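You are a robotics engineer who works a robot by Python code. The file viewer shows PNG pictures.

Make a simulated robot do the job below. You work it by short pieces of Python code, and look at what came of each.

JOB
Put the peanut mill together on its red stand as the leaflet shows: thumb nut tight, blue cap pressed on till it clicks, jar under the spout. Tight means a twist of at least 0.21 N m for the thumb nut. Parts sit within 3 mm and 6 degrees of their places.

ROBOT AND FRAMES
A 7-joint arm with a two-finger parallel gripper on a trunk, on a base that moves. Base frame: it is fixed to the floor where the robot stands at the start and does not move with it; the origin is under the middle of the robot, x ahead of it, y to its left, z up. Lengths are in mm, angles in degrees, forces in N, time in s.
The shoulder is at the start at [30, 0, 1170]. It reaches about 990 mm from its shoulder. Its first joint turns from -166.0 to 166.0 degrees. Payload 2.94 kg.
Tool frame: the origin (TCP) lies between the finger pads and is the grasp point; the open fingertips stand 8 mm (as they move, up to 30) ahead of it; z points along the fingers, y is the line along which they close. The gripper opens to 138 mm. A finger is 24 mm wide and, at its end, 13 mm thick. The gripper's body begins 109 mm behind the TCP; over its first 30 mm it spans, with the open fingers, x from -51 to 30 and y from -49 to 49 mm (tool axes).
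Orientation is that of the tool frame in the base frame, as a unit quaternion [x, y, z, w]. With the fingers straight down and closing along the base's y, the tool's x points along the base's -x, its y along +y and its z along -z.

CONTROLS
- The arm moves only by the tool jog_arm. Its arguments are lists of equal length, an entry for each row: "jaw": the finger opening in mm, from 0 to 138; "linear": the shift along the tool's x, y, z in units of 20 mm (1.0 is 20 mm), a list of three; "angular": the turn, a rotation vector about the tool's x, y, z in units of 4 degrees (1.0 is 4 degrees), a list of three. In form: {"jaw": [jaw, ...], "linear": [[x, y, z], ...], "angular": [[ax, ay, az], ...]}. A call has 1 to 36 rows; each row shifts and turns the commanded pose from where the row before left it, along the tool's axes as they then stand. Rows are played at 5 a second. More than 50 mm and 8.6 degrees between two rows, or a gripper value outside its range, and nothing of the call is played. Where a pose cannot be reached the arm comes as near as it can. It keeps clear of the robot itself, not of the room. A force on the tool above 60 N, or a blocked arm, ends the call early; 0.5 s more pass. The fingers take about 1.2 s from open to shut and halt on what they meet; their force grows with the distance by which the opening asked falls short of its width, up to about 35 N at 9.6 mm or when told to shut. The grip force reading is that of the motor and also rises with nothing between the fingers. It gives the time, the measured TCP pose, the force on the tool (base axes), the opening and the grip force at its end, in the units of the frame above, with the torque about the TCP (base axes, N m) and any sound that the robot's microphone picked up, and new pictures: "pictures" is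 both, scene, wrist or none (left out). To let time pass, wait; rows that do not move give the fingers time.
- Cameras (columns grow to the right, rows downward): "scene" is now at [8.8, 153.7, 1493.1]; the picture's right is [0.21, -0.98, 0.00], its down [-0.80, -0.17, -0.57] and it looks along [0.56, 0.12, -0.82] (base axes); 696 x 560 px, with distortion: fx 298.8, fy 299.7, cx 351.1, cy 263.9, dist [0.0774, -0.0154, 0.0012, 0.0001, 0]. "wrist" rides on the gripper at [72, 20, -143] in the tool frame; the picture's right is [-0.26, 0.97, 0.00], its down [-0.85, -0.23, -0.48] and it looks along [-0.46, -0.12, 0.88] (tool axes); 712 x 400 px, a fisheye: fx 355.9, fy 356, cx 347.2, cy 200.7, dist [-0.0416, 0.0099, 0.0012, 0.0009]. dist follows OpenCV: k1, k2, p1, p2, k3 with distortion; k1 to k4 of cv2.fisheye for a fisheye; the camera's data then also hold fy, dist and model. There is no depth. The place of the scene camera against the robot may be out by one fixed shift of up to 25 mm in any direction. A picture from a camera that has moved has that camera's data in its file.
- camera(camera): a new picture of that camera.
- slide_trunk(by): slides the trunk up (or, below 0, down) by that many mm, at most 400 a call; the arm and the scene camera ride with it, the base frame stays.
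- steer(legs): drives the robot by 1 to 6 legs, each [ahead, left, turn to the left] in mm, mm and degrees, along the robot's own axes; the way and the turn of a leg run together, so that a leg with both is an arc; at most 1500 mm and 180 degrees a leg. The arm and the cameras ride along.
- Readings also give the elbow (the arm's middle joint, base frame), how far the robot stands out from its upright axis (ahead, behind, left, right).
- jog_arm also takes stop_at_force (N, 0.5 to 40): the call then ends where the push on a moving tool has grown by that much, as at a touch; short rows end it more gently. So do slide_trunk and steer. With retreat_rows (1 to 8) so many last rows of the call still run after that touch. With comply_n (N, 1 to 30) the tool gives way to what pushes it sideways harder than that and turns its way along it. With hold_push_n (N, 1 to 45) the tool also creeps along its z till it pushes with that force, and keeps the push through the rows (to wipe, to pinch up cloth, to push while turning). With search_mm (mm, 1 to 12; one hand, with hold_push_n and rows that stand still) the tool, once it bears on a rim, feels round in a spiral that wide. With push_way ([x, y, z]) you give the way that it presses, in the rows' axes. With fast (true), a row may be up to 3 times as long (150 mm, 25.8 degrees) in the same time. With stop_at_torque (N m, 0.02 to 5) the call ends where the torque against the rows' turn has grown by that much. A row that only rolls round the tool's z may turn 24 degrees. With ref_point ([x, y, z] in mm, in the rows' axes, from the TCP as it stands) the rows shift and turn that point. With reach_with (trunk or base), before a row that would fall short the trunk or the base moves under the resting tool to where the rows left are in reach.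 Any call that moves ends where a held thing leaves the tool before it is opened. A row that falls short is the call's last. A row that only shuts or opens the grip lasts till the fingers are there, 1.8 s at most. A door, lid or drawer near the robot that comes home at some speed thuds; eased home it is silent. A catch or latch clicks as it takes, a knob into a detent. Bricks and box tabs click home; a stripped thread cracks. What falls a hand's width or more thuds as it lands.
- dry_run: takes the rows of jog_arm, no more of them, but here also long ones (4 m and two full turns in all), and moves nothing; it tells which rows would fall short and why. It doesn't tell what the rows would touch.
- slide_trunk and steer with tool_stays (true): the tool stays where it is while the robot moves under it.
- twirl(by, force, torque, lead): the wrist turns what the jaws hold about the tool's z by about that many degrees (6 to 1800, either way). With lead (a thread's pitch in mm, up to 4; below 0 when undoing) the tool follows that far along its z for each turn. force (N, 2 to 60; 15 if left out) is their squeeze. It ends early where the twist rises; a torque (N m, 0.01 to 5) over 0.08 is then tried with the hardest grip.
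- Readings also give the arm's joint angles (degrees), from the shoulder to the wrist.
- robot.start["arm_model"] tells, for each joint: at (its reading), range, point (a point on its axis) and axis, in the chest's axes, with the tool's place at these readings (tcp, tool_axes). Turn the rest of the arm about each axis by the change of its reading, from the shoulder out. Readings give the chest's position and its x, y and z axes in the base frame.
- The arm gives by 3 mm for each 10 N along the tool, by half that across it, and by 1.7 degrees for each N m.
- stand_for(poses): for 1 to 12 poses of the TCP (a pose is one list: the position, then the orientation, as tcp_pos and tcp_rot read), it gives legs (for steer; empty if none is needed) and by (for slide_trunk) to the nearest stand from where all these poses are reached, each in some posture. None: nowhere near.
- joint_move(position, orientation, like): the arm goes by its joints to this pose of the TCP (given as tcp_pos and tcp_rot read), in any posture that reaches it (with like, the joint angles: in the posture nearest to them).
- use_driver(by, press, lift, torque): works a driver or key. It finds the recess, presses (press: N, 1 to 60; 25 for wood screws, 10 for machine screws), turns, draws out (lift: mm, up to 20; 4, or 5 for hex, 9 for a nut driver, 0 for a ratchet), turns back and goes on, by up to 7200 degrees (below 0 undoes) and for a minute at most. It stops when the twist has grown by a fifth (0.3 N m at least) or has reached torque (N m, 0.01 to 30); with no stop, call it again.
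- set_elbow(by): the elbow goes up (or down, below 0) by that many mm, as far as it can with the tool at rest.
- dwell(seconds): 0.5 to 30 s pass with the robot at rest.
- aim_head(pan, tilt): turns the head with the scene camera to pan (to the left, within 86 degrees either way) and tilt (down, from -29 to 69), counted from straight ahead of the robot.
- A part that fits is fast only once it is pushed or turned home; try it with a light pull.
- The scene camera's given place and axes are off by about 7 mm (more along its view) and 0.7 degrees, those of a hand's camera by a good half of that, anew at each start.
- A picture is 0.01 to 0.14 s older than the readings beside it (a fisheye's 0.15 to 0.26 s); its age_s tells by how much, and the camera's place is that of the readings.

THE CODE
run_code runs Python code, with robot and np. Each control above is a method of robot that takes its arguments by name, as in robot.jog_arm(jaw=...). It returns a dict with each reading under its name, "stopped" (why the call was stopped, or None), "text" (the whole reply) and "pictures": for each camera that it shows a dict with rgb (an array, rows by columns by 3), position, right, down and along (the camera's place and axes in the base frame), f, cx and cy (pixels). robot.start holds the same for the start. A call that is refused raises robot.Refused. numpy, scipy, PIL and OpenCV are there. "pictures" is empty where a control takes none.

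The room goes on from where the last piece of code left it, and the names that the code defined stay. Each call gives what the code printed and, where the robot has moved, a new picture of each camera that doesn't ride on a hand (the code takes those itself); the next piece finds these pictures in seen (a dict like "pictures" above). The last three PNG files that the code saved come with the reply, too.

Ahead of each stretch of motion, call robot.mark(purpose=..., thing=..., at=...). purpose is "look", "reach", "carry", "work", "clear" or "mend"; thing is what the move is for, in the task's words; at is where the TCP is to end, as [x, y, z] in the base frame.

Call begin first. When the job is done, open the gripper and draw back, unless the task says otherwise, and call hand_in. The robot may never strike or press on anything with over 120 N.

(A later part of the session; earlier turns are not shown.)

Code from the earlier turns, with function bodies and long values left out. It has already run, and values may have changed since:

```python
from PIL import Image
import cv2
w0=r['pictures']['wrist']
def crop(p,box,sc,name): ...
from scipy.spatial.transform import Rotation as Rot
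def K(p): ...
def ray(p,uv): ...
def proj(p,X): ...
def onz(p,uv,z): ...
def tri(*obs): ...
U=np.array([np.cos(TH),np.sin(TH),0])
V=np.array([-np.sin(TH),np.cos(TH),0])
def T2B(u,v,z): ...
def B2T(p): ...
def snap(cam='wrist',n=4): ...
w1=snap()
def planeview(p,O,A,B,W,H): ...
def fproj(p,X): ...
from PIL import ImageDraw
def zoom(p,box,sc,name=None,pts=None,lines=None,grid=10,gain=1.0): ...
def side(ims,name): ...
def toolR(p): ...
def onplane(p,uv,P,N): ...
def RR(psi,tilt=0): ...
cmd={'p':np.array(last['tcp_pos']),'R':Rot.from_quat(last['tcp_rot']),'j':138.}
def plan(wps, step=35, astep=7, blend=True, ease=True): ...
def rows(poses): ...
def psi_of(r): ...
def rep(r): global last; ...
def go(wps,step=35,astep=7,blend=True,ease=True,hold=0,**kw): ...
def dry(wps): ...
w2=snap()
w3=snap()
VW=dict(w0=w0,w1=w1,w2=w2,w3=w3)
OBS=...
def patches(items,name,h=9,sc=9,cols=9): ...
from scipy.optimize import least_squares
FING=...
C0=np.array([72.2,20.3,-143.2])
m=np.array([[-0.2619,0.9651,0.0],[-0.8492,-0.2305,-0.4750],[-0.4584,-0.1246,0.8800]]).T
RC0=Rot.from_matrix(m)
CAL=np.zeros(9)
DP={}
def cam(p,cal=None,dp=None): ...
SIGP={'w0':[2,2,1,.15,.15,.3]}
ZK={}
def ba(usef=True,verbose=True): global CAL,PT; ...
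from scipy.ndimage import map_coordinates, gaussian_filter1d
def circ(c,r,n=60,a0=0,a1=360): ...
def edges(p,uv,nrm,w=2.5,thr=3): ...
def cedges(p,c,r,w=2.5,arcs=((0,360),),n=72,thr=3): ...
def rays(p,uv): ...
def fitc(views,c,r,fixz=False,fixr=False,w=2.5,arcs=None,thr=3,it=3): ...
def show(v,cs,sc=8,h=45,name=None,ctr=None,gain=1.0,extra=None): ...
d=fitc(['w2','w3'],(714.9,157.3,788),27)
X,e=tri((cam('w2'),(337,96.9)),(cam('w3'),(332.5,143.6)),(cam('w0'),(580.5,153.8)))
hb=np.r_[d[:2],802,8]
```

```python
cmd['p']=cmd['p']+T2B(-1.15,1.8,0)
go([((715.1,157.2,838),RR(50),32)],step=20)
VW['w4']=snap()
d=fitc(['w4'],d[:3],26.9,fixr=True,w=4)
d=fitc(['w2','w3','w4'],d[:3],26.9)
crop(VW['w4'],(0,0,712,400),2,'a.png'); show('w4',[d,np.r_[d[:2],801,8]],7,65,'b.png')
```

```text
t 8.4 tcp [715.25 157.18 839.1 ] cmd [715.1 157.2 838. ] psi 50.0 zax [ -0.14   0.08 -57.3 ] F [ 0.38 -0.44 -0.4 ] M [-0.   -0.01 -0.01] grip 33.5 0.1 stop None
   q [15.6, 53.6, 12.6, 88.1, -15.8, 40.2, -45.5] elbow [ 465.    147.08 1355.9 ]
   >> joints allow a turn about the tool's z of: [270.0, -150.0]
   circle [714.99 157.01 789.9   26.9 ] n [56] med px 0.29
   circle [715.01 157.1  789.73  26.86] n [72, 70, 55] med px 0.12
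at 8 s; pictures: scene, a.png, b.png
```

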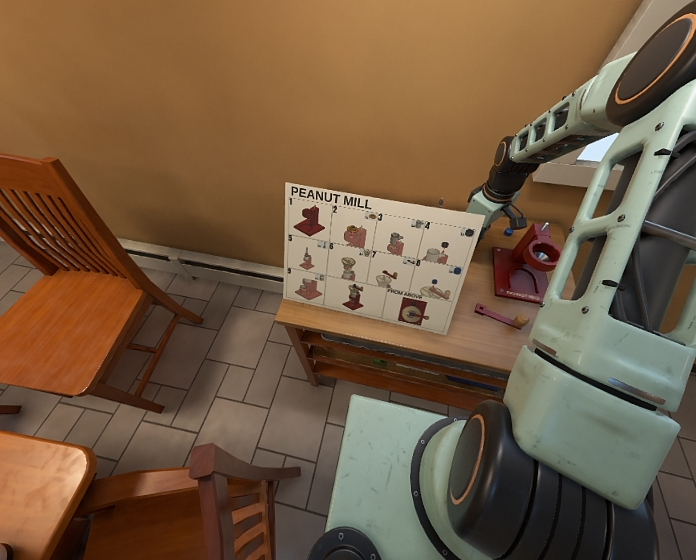

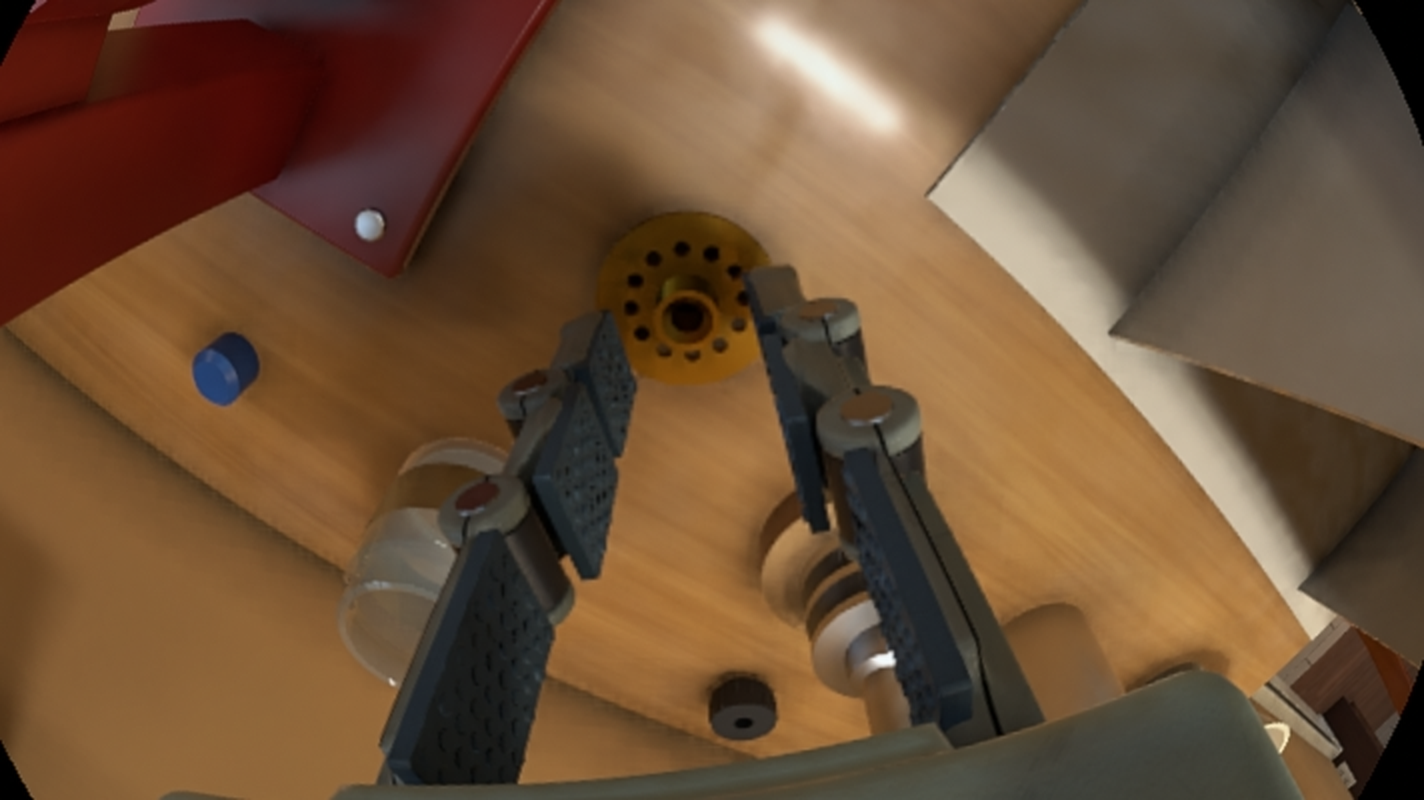

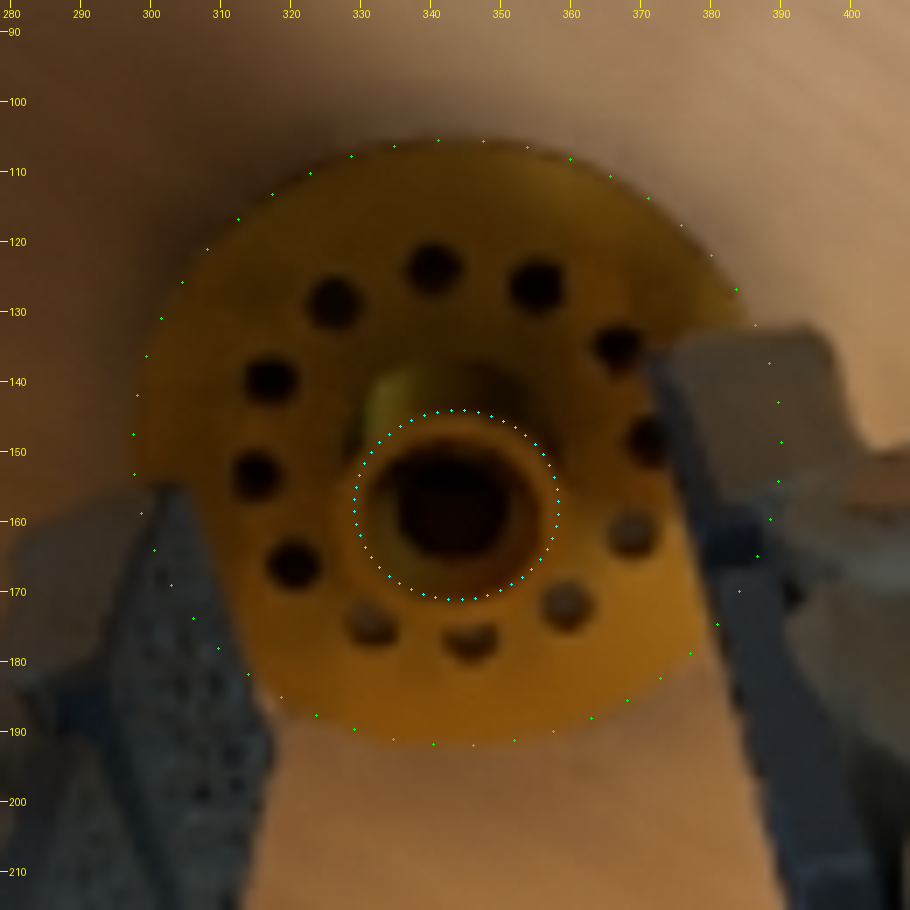

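```python
def here(dz=0,du=0,dv=0): return tuple(B2T(cmd['p'])+[du,dv,dz])
def grip(j,n=1,**kw):
    r=robot.jog_arm(jaw=[float(j)]*n,linear=[[0,0,0]]*n,angular=[[0,0,0]]*n,**kw); cmd['j']=j; rep(r); return r
r=go([((715.0,157.1,820.5),RR(50),32)],step=6,stop_at_force=5)
if not r['stopped']:
    grip(9,2)
VW['w5']=snap(); zoom(VW['w5'],(250,90,450,260),6,'a.png',gain=1.4)
```

```text
t 9.8 tcp [715.19 156.67 821.7 ] cmd [715.  157.1 820.5] psi 50.0 zax [  0.    0.  -57.3] F [-0.73 -0.6  -0.4 ] M [ 0.   -0.02 -0.02] grip 33.5 0.1 stop None
   q [15.3, 55.5, 12.1, 87.6, -16.2, 38.7, -45.3] elbow [ 471.76  143.95 1344.9 ]
   >> joints allow a turn about the tool's z of: [270.0, -150.0]
t 11.0 tcp [715.19 156.67 821.7 ] cmd [715.  157.1 820.5] psi 50.0 zax [  0.    0.  -57.3] F [ 0.92 -0.42 -0.4 ] M [ 0.02 -0.02 -0.01] grip 16.8 25.9 stop None
   q [15.3, 55.5, 12.1, 87.6, -16.2, 38.7, -45.3] elbow [ 471.76  143.95 1344.9 ]
   >> mean force: [0.17, -0.04, 0.19]
   >> joints allow a turn about the tool's z of: [270.0, -150.0]
at 11 s; pictures: scene, a.png
```

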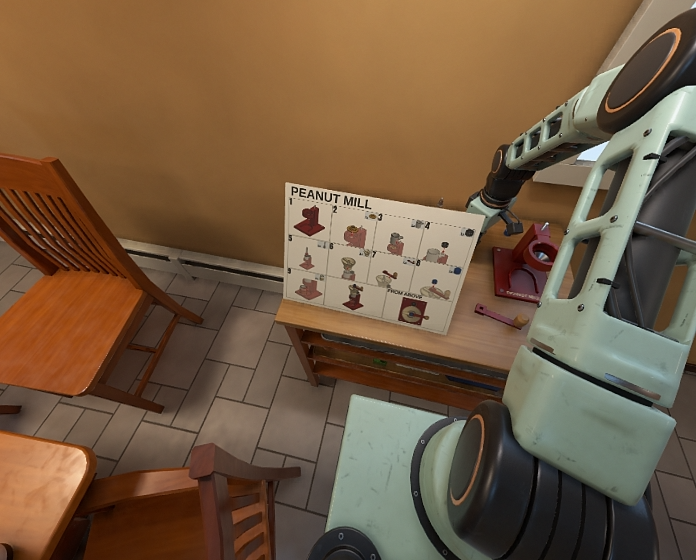

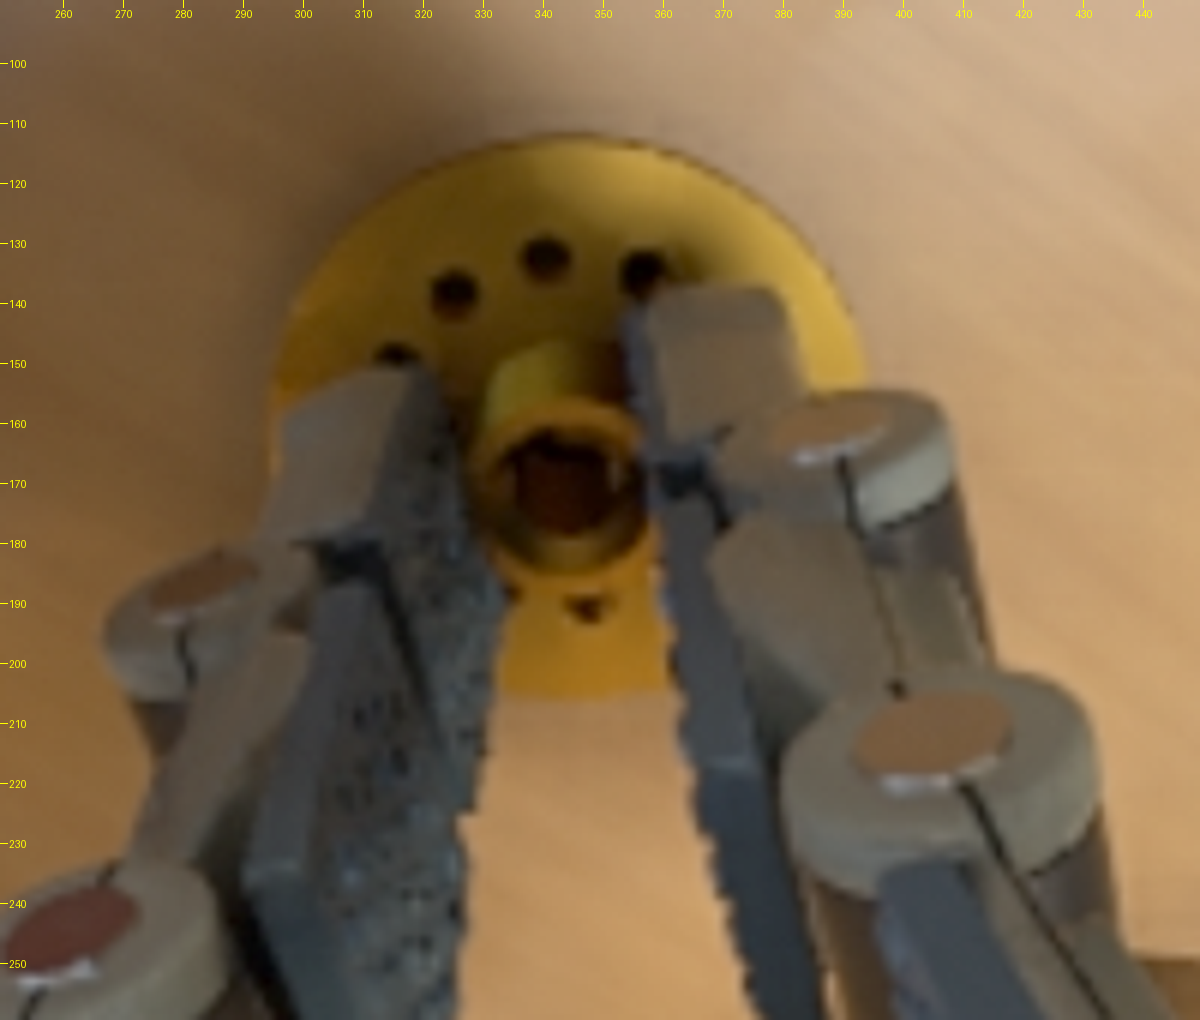

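```python
rg=fitc(['w1','w2','w3'],(665,13.5,915),28,w=4)
cmd['p']=cmd['p']+T2B(0.1,-0.1,0.8)
robot.mark(purpose='carry',thing='grinding disc',at=T2B(664,13.5,930).tolist())
go([((712,150,1000),RR(38),9),((665,13.5,1005),RR(0),9)])
VW['w6']=snap(); crop(VW['w6'],(0,0,712,400),2,'a.png')
side([show('w1',[rg,np.r_[rg[:3],36]],8,45),show('w6',[rg,np.r_[rg[:3],36]],4,90)],'b.png')
```

```text
circle [662.6   14.77 917.5   30.88] n [44, 10, 8] med px 0.62
t 14.1 tcp [ 664.87   13.02 1006.1 ] cmd [ 665.    13.5 1005. ] psi 0.1 zax [  0.09  -0.13 -57.3 ] F [ 0.28 -0.1  -0.7 ] M [-0.02 -0.02  0.03] grip 16.8 26.1 stop None
   q [25.0, 34.7, 3.0, 89.6, -2.2, 55.8, -21.0] elbow [ 377.59  125.88 1447.7 ]
   >> joints allow a turn about the tool's z of: [230.0, -190.0]
at 14 s; pictures: scene, a.png, b.png
```

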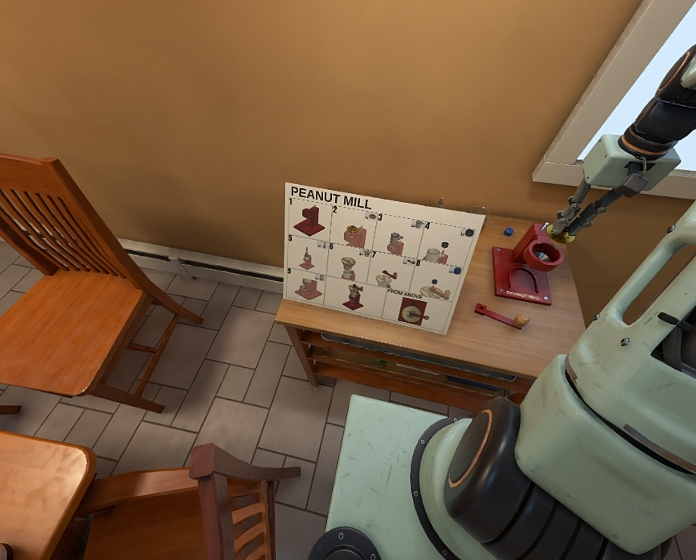

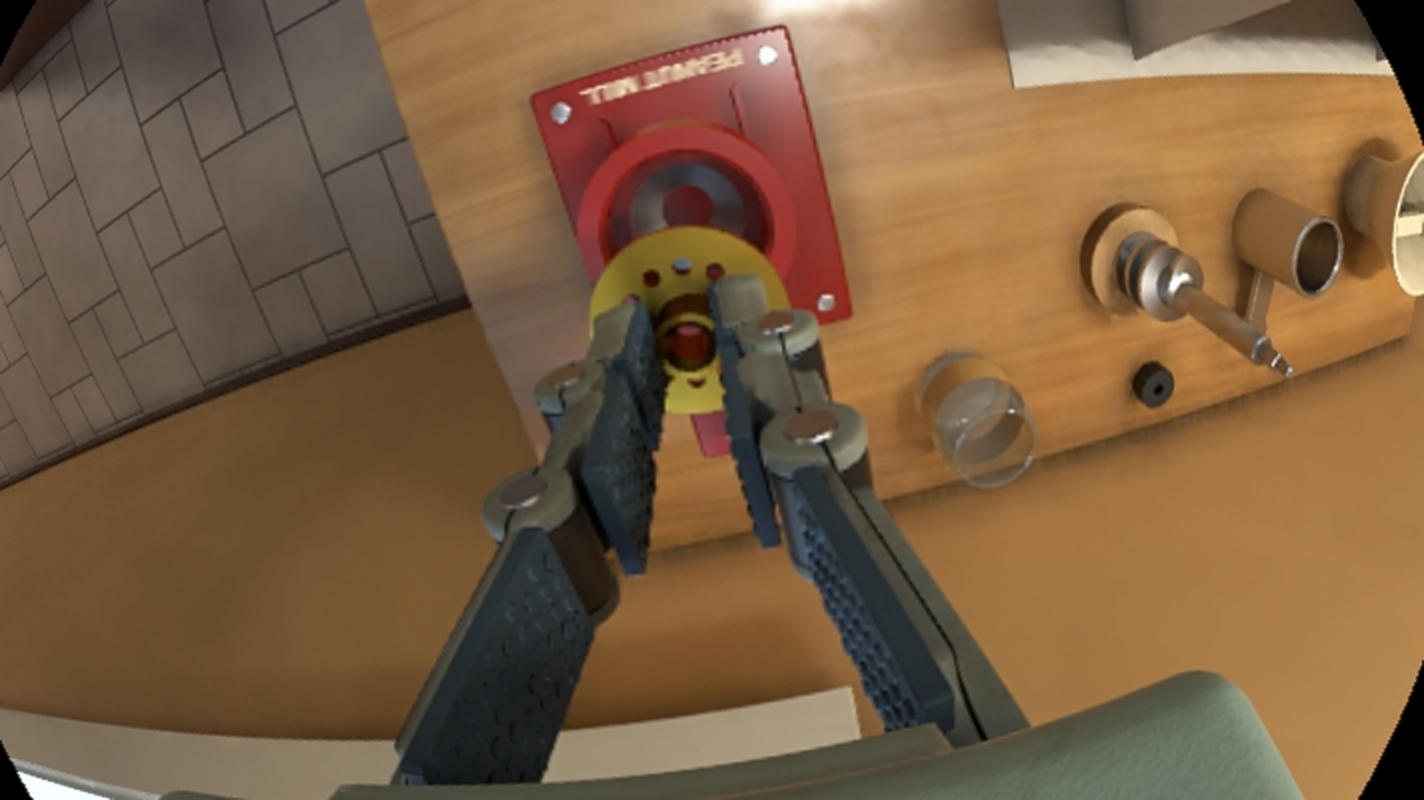

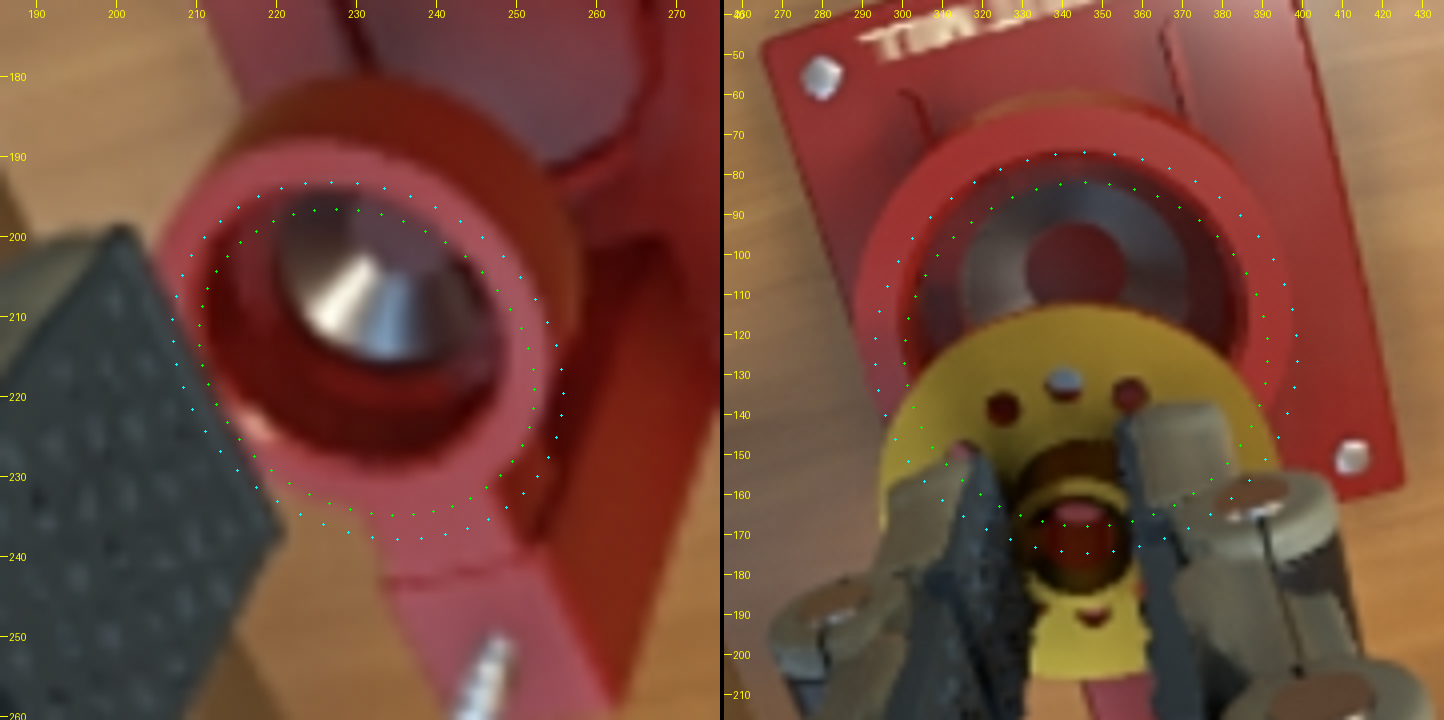

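```python
def addobs(v,d):
    for k,uv in d.items(): OBS.setdefault(k,{})[v]=tuple(uv)
addobs('w4',dict(scrFL=(184.7,112.2),lbase=(464,97.8),cap=(108.8,187.3),nut=(371.2,361),gus1=(554.5,166.3),gus2=(649.5,294.5)))
addobs('w6',dict(scrFL=(412.5,150.7),scrNL=(383.3,27.3),scrNR=(280,56),lbase=(507,43.3),nut=(579,194.5),gus1=(566.5,28.5),win=(425.5,343)))
OBS['disc'].pop('w0',None)
patches([(k+' '+v,VW[v],uv) for k in OBS for v,uv in OBS[k].items() if v in('w4','w6')],'a.png',h=12,sc=8,cols=7)
ba()
arc={'w6':((85,265),)}
rg=fitc(['w1','w2','w3','w6'],(656.5,13.5,914),29.5,w=3,arcs=arc)
ro=fitc(['w1','w2','w3','w6'],rg[:3],37,w=2,arcs=arc)
side([show('w1',[rg,ro],8,45),show('w6',[rg,ro],5,72)],'b.png')
```

```text
cal [-2.63  0.46  0.03 -0.21  0.06  0.19  0.08  0.34 -0.96] sd [0.77 0.53 3.   0.16 0.18 0.13 0.23 0.9  0.98]
w0 dp [ 1.39 -0.29 -0.54  0.09  0.04 -0.01] rms 0.27 []
w1 dp [ 0.21  0.77 -0.1  -0.03 -0.09  0.15] rms 0.24 []
w2 dp [-0.31 -0.39  0.88  0.02  0.04 -0.07] rms 0.22 []
w3 dp [ 0.01  0.27 -0.27 -0.    0.01 -0.02] rms 0.24 []
w4 dp [-0.49 -0.17  0.11 -0.05 -0.05  0.06] rms 0.21 []
w6 dp [ 0.49 -0.33 -0.29  0.02  0.01 -0.1 ] rms 0.30 []
fing w1 138.1 141.7 5.0 [ 0.22 -0.25 -0.02 -0.37 -0.47 -0.38  1.02  0.9 ]
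fing w2 50.0 51.6 25.2 [-0.57  0.02  0.05 -0.37 -0.31  0.37]
fing w3 36.6 38.3 26.5 [-0.58  0.21 -0.06 -0.42 -0.5   0.24]
{'scrFL': [742.4, 65.6, 797.5], 'scrNL': [608.2, 65.8, 797.7], 'scrNR': [608.4, -38.5, 796.9], 'stud': [725.8, 13.9, 939.1], 'disc': [715.5, 157.4, 787.1], 'lbase': [648.1, 195.4, 787.6], 'cap': [827.0, 30.2, 793.3], 'nut': [850.4, 277.9, 803.7], 'ltopR': [608.2, 194.8, 1049.4], 'ltopL': [617.5, 616.6, 1048.6], 'lbotR': [457.2, 199.4, 791.8], 'tNR': [408.3, -125.6, 779.1], 'colFL': [744.4, 29.8, 916.0], 'colNL': [708.2, 29.6, 915.6], 'gus1': [639.6, 278.9, 787.6], 'gus2': [645.5, 528.7, 791.0], 'crank': [544.4, 117.4, 795.7], 'win': [865.3, 33.7, 946.9], 'lug': [827.2, 364.1, 805.7]}
   circle [655.84  14.02 917.26  29.41] n [59, 16, 16, 36] med px 0.22
   circle [655.85  13.96 917.13  36.96] n [57, 17, 14, 36] med px 0.21
at 14 s; pictures: a.png, b.png
```

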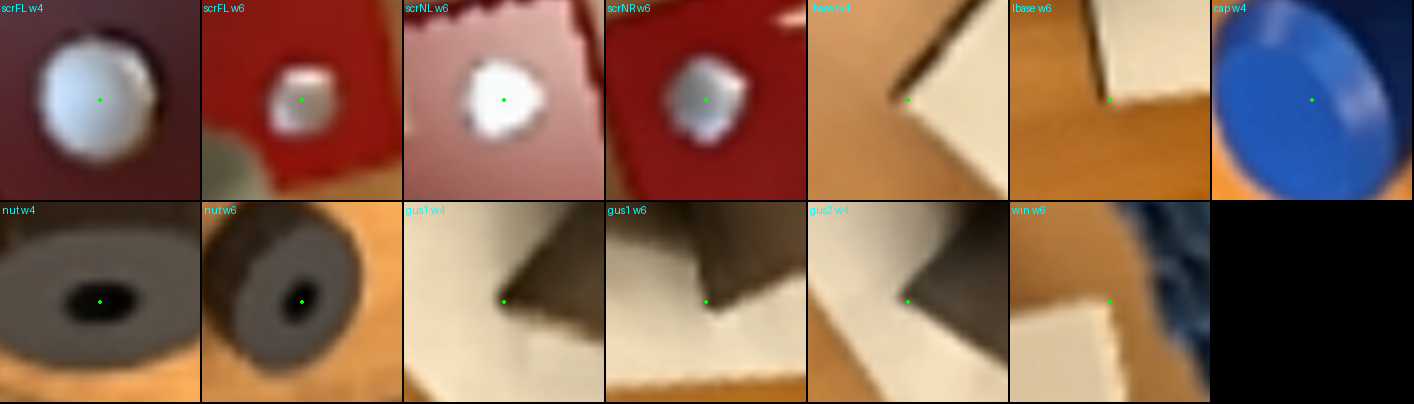

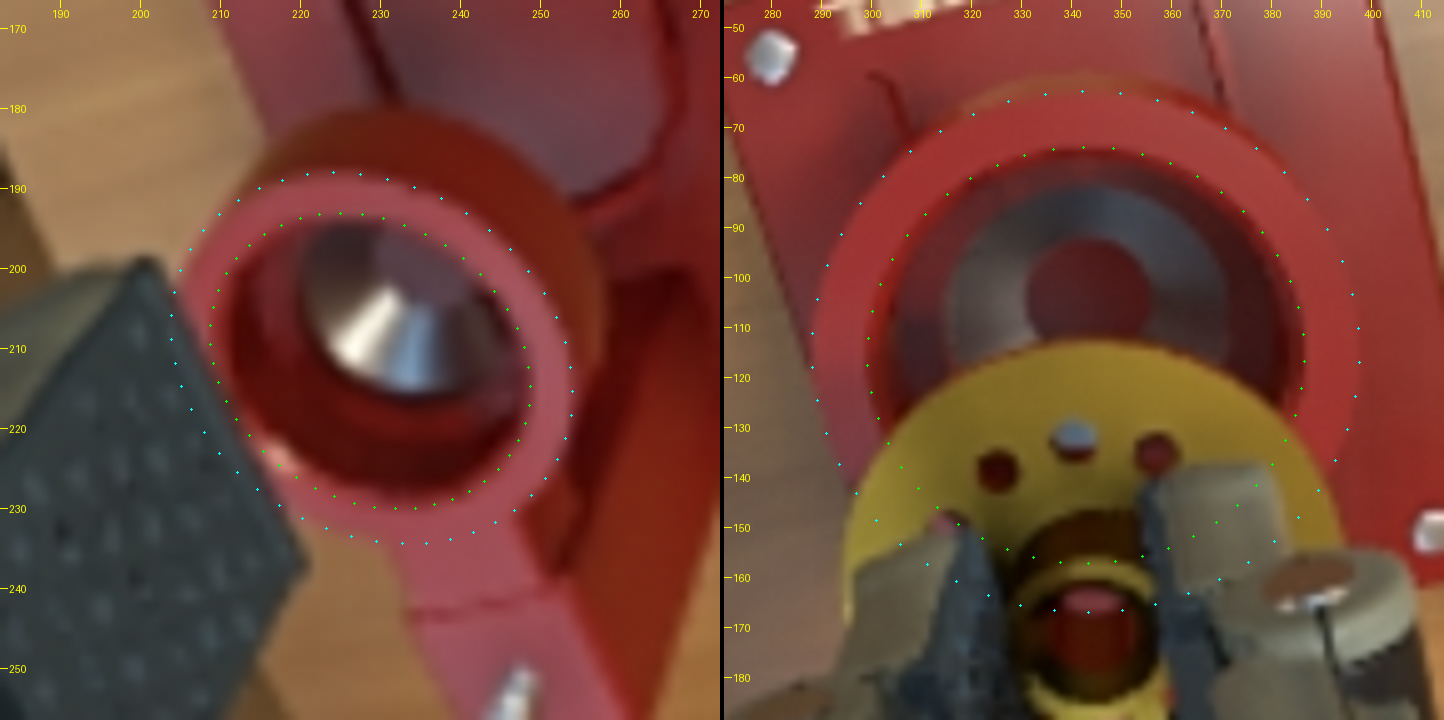

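```python
OBS['win'].pop('w6');OBS['cap'].pop('w4');OBS['gus1']['w6']=(567,29.8)
fu=fitc(['w1','w6'],(655.85,14,895),21,w=3,arcs={'w6':((85,265),),'w1':((-120,20),)})
dh=fitc(['w6'],(664.9,13,973.5),26.9,fixr=True,w=3,arcs={'w6':((100,260),(-15,10))})
print('in hand',dh[:3]-B2T(cam('w6')['t']))
dh5=fitc(['w5'],(715.2,157,789.5),26.9,fixr=True,w=3,arcs={'w5':((150,310),(35,60))})
print('in hand',dh5[:3]-B2T(cam('w5')['t']))
side([show('w1',[fu],8,45),show('w6',[dh,fu],4,90)],'b.png')
```

```text
circle [658.25  13.23 887.24  21.73] n [27, 36] med px 0.12
   circle [664.98  13.08 974.93  26.9 ] n [36] med px 0.17
in hand [ -0.24   0.54 -30.88]
   circle [715.33 157.16 789.11  26.9 ] n [32] med px 0.17
in hand [  0.15   0.49 -32.59]
at 14 s; pictures: b.png
```

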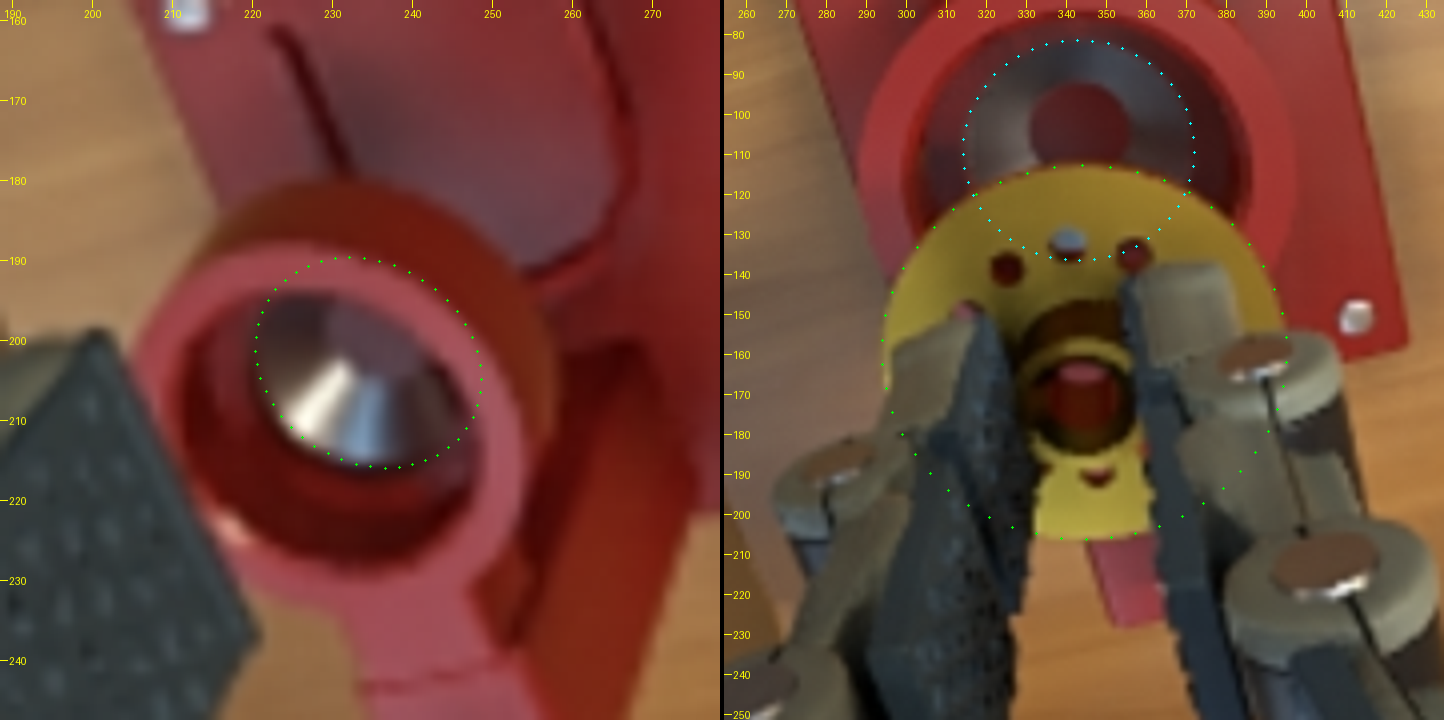

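```python
AX=np.array([655.85,14.0])
go([((655.8,14.0,962),RR(0),9)],step=15)
VW['w7']=snap(n=2)
r=go([((655.8,14.0,922),RR(0),9)],step=3,ease=False,stop_at_force=5)
VW['w8']=snap(); side([zoom(VW['w7'],(260,70,430,240),4),zoom(VW['w8'],(260,70,430,240),4)],'a.png')
```

```text
t 15.3 tcp [657.09  13.12 962.7 ] cmd [655.8  14.  962. ] psi 0.2 zax [ -0.02  -0.11 -57.3 ] F [-0.5   0.38 -1.6 ] M [-0.03  0.   -0.01] grip 16.8 26.5 stop None
   q [26.4, 37.5, 4.4, 93.2, -3.8, 49.5, -20.3] elbow [ 387.28  114.9  1435.4 ]
   >> joints allow a turn about the tool's z of: [240.0, -190.0]
t 18.3 tcp [655.29  13.73 933.6 ] cmd [655.29  13.73 933.6 ] psi 0.2 zax [ -0.04  -0.23 -57.3 ] F [-0.09  0.66 -0.4 ] M [ 0.02 -0.02 -0.01] grip 16.8 25.9 stop stopped in row 12: the force on the tool changed by as much as was asked; the commanded pose now lies on the row's line, as far along as the tool got
   q [26.1, 40.1, 4.2, 94.0, -4.0, 46.0, -20.1] elbow [ 396.36  107.71 1424.4 ]
   >> joints allow a turn about the tool's z of: [240.0, -190.0]
   >> stopped in row 12: the force on the tool changed by as much as was asked; the commanded pose now lies on the row's line, as far along as the tool got
at 18 s; pictures: scene, a.png
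```

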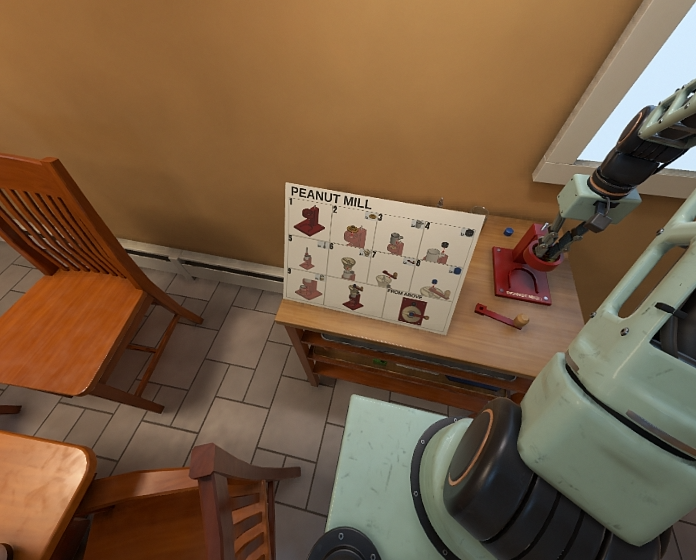

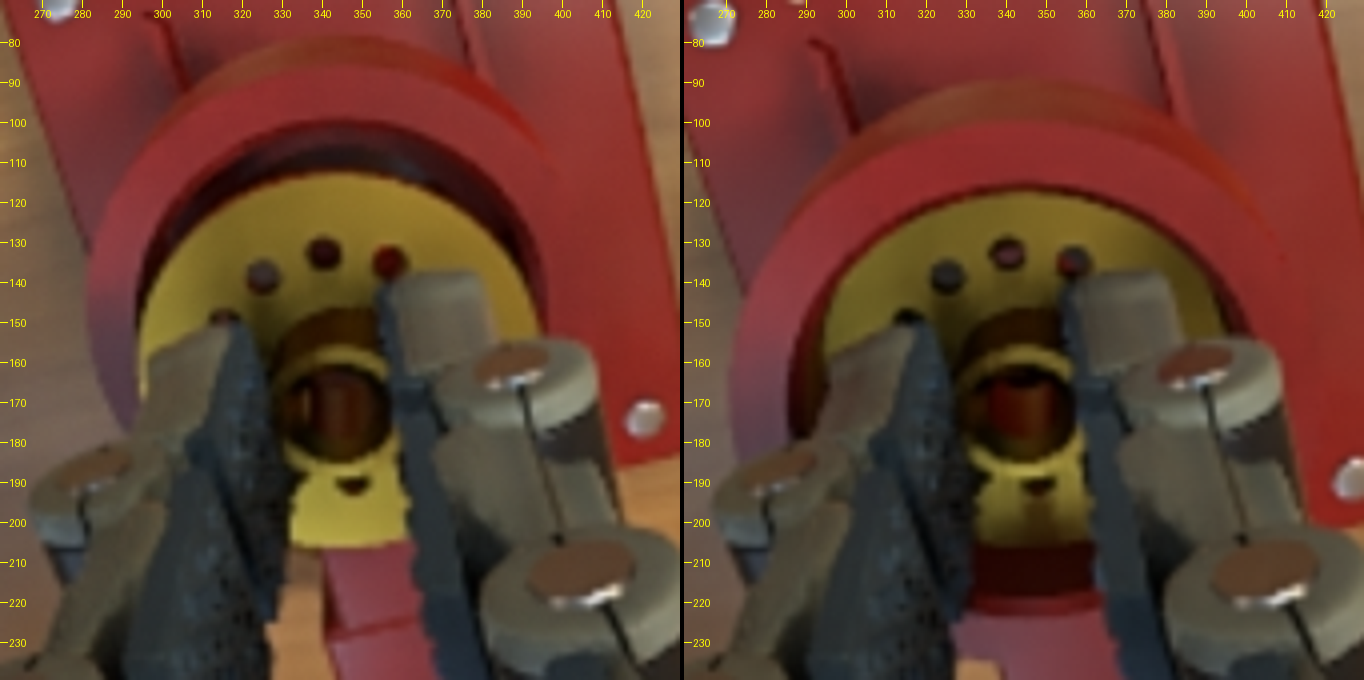

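```python
cmd.update(p=T2B(655.8,14.0,933.0),R=RR(0))
def go(wps,step=35,astep=7,blend=True,ease=True,hold=0,**kw):
    p0,R0=cmd['p'].copy(),cmd['R']
    ps=plan(wps,step,astep,blend,ease); ps+= [ps[-1]]*hold
    r=robot.jog_arm(**rows(ps),**kw)
    if r['stopped']:
        m=np.array(r['tcp_pos'])-[0,0,0.6]; d=ps[-1][0]-p0; same=(R0.inv()*ps[-1][1]).magnitude()<1e-3
        if len(wps)==1 and np.linalg.norm(d)>0.5 and "row's line" in r['stopped']: d/=np.linalg.norm(d); m=p0+d*((m-p0)@d)
        cmd.update(p=m,R=R0 if same else Rot.from_quat(r['tcp_rot']),j=ps[-1][2])
    else: cmd.update(p=ps[-1][0],R=ps[-1][1],j=ps[-1][2])
    rep(r); return r
def TR3(**o):
    X,e=tri(*[(cam(v),uv) for v,uv in o.items()]); print('   tri',B2T(X),e); return B2T(X)
b=TR3(w1=(485,192),w6=(659,128))
bo=fitc(['w1','w6'],b,26,w=2.5)
at=TR3(w1=(423.5,245.5),w6=(644.5,187),w0=(667,179.5),w2=(401,237.5))
side([show('w1',[bo],8,45),show('w6',[bo],8,50)],'a.png')
side([zoom(VW['w6'],(530,90,660,215),6),zoom(VW['w2'],(480,220,575,315),8)],'b.png')
for z in (850,860,870): print(B2T(onz(cam('w2'),(530,277),z)))
```

```text
tri [757.39 380.24 850.1 ] [0.4, 0.4]
   circle [758.28 380.68 849.46  22.89] n [72, 72] med px 0.31
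   tri [759.62 259.87 943.5 ] [1.2, 1.2, 0.5, 0.5]
[750.87 526.93 850.  ]
[747.67 515.3  860.  ]
[744.48 503.67 870.  ]
at 18 s; pictures: a.png, b.png
```

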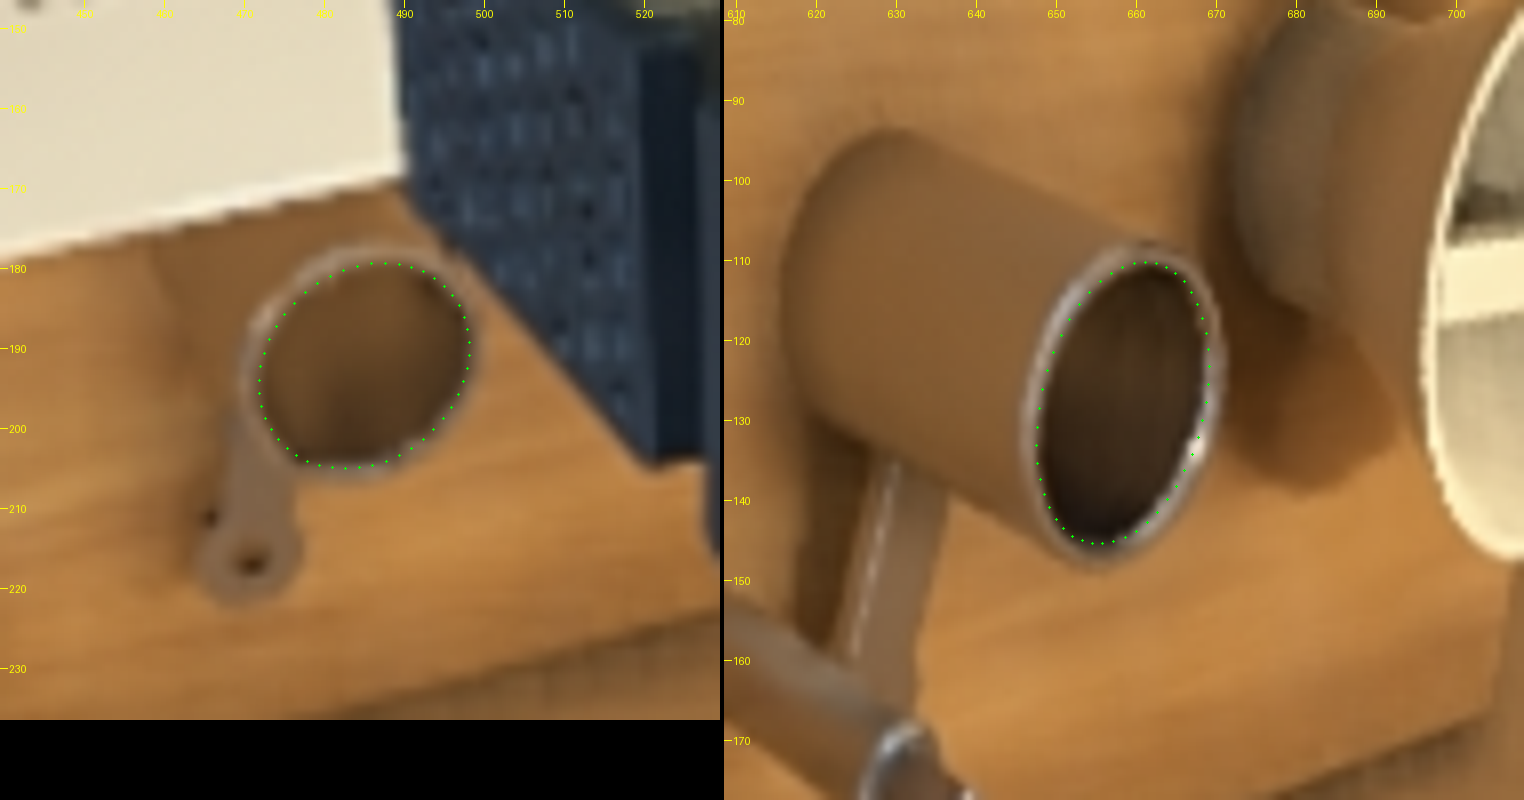

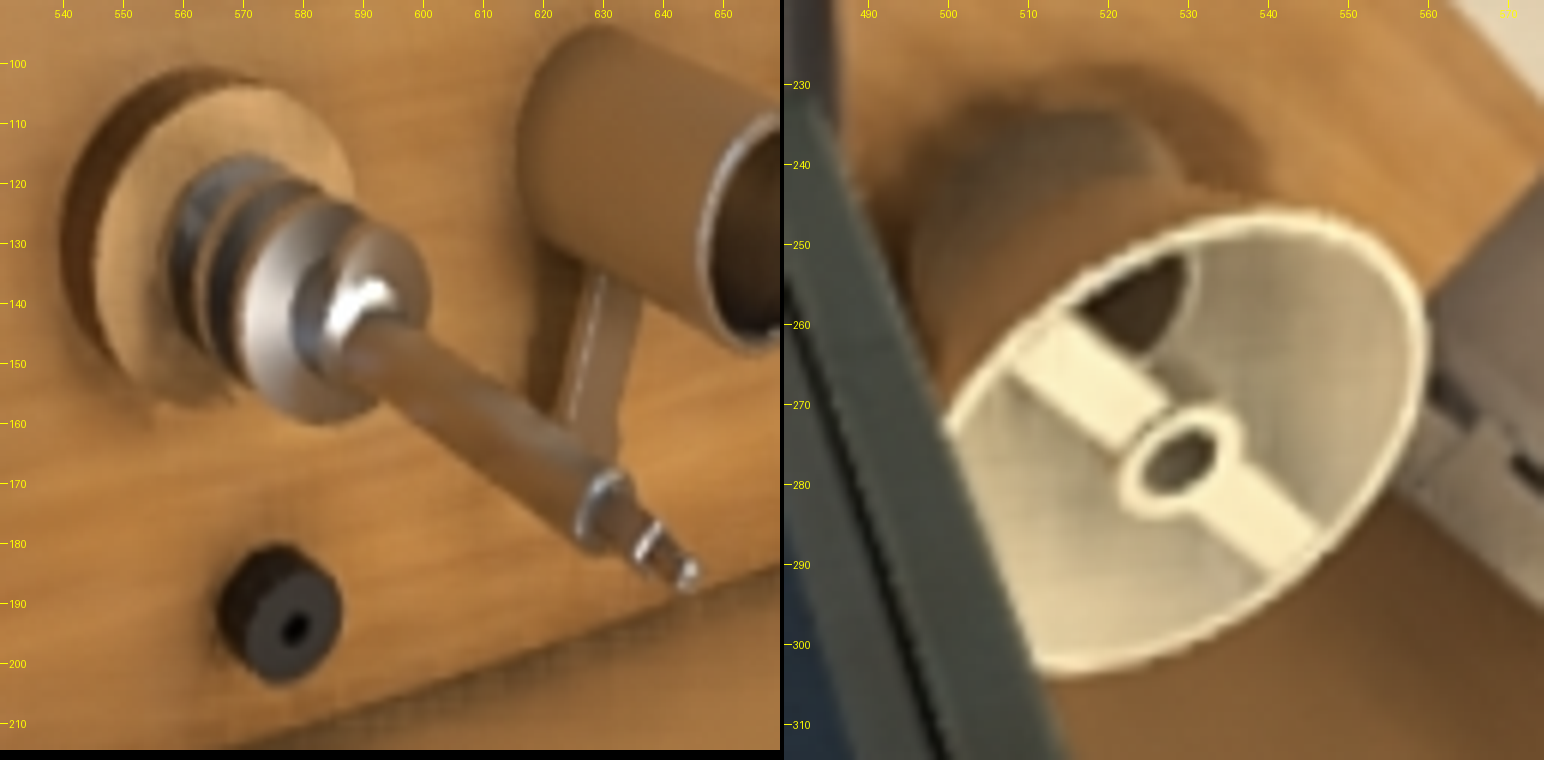

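```python
robot.mark(purpose='clear',thing='grinding disc',at=T2B(656,14,990).tolist())
grip(22)
go([((655.8,14,965),RR(0),22),((657,14,995),RR(0),45)],step=20)
VW['w9']=snap()
robot.mark(purpose='reach',thing='barrel',at=T2B(758,380.5,852).tolist())
go([((735,130,1030),RR(-4),76),((758,375,1020),RR(-13.4),76),((758,380.5,915),RR(-13.4),76)])
VW['w10']=snap()
crop(VW['w9'],(0,0,712,400),2,'a.png');crop(VW['w10'],(0,0,712,400),2,'b.png')
```

```text
t 18.8 tcp [655.39  13.7  933.6 ] cmd [655.8  14.  933. ] psi 0.2 zax [ -0.04  -0.23 -57.3 ] F [ 0.44 -0.26 -0.5 ] M [0.02 0.02 0.02] grip 22.1 0.0 stop None
   q [26.1, 40.1, 4.2, 94.0, -4.0, 46.0, -20.1] elbow [ 396.36  107.71 1424.4 ]
   >> mean force: [-0.19, 0.21, 0.3]
   >> joints allow a turn about the tool's z of: [240.0, -190.0]
t 20.3 tcp [656.27  13.5  994.6 ] cmd [657.  14. 995.] psi 0.2 zax [  0.15   0.21 -57.3 ] F [ 0.6  -0.41  0.6 ] M [-0.   -0.01  0.02] grip 45.3 0.0 stop None
   q [26.7, 34.7, 4.7, 91.9, -3.0, 53.5, -21.0] elbow [ 375.39  121.56 1448.5 ]
   >> joints allow a turn about the tool's z of: [240.0, -190.0]
t 23.9 tcp [757.43 381.29 914.8 ] cmd [758.  380.5 915. ] psi -13.5 zax [  0.14   0.08 -57.3 ] F [-0.38 -0.19 -0.3 ] M [-0.01 -0.03 -0.03] grip 75.7 0.1 stop None
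   q [-12.9, 53.0, 3.3, 72.1, -3.1, 54.9, 30.6] elbow [ 464.41  293.5  1359.8 ]
   >> joints allow a turn about the tool's z of: [170.0, -230.0]
at 24 s; pictures: scene, a.png, b.png
```

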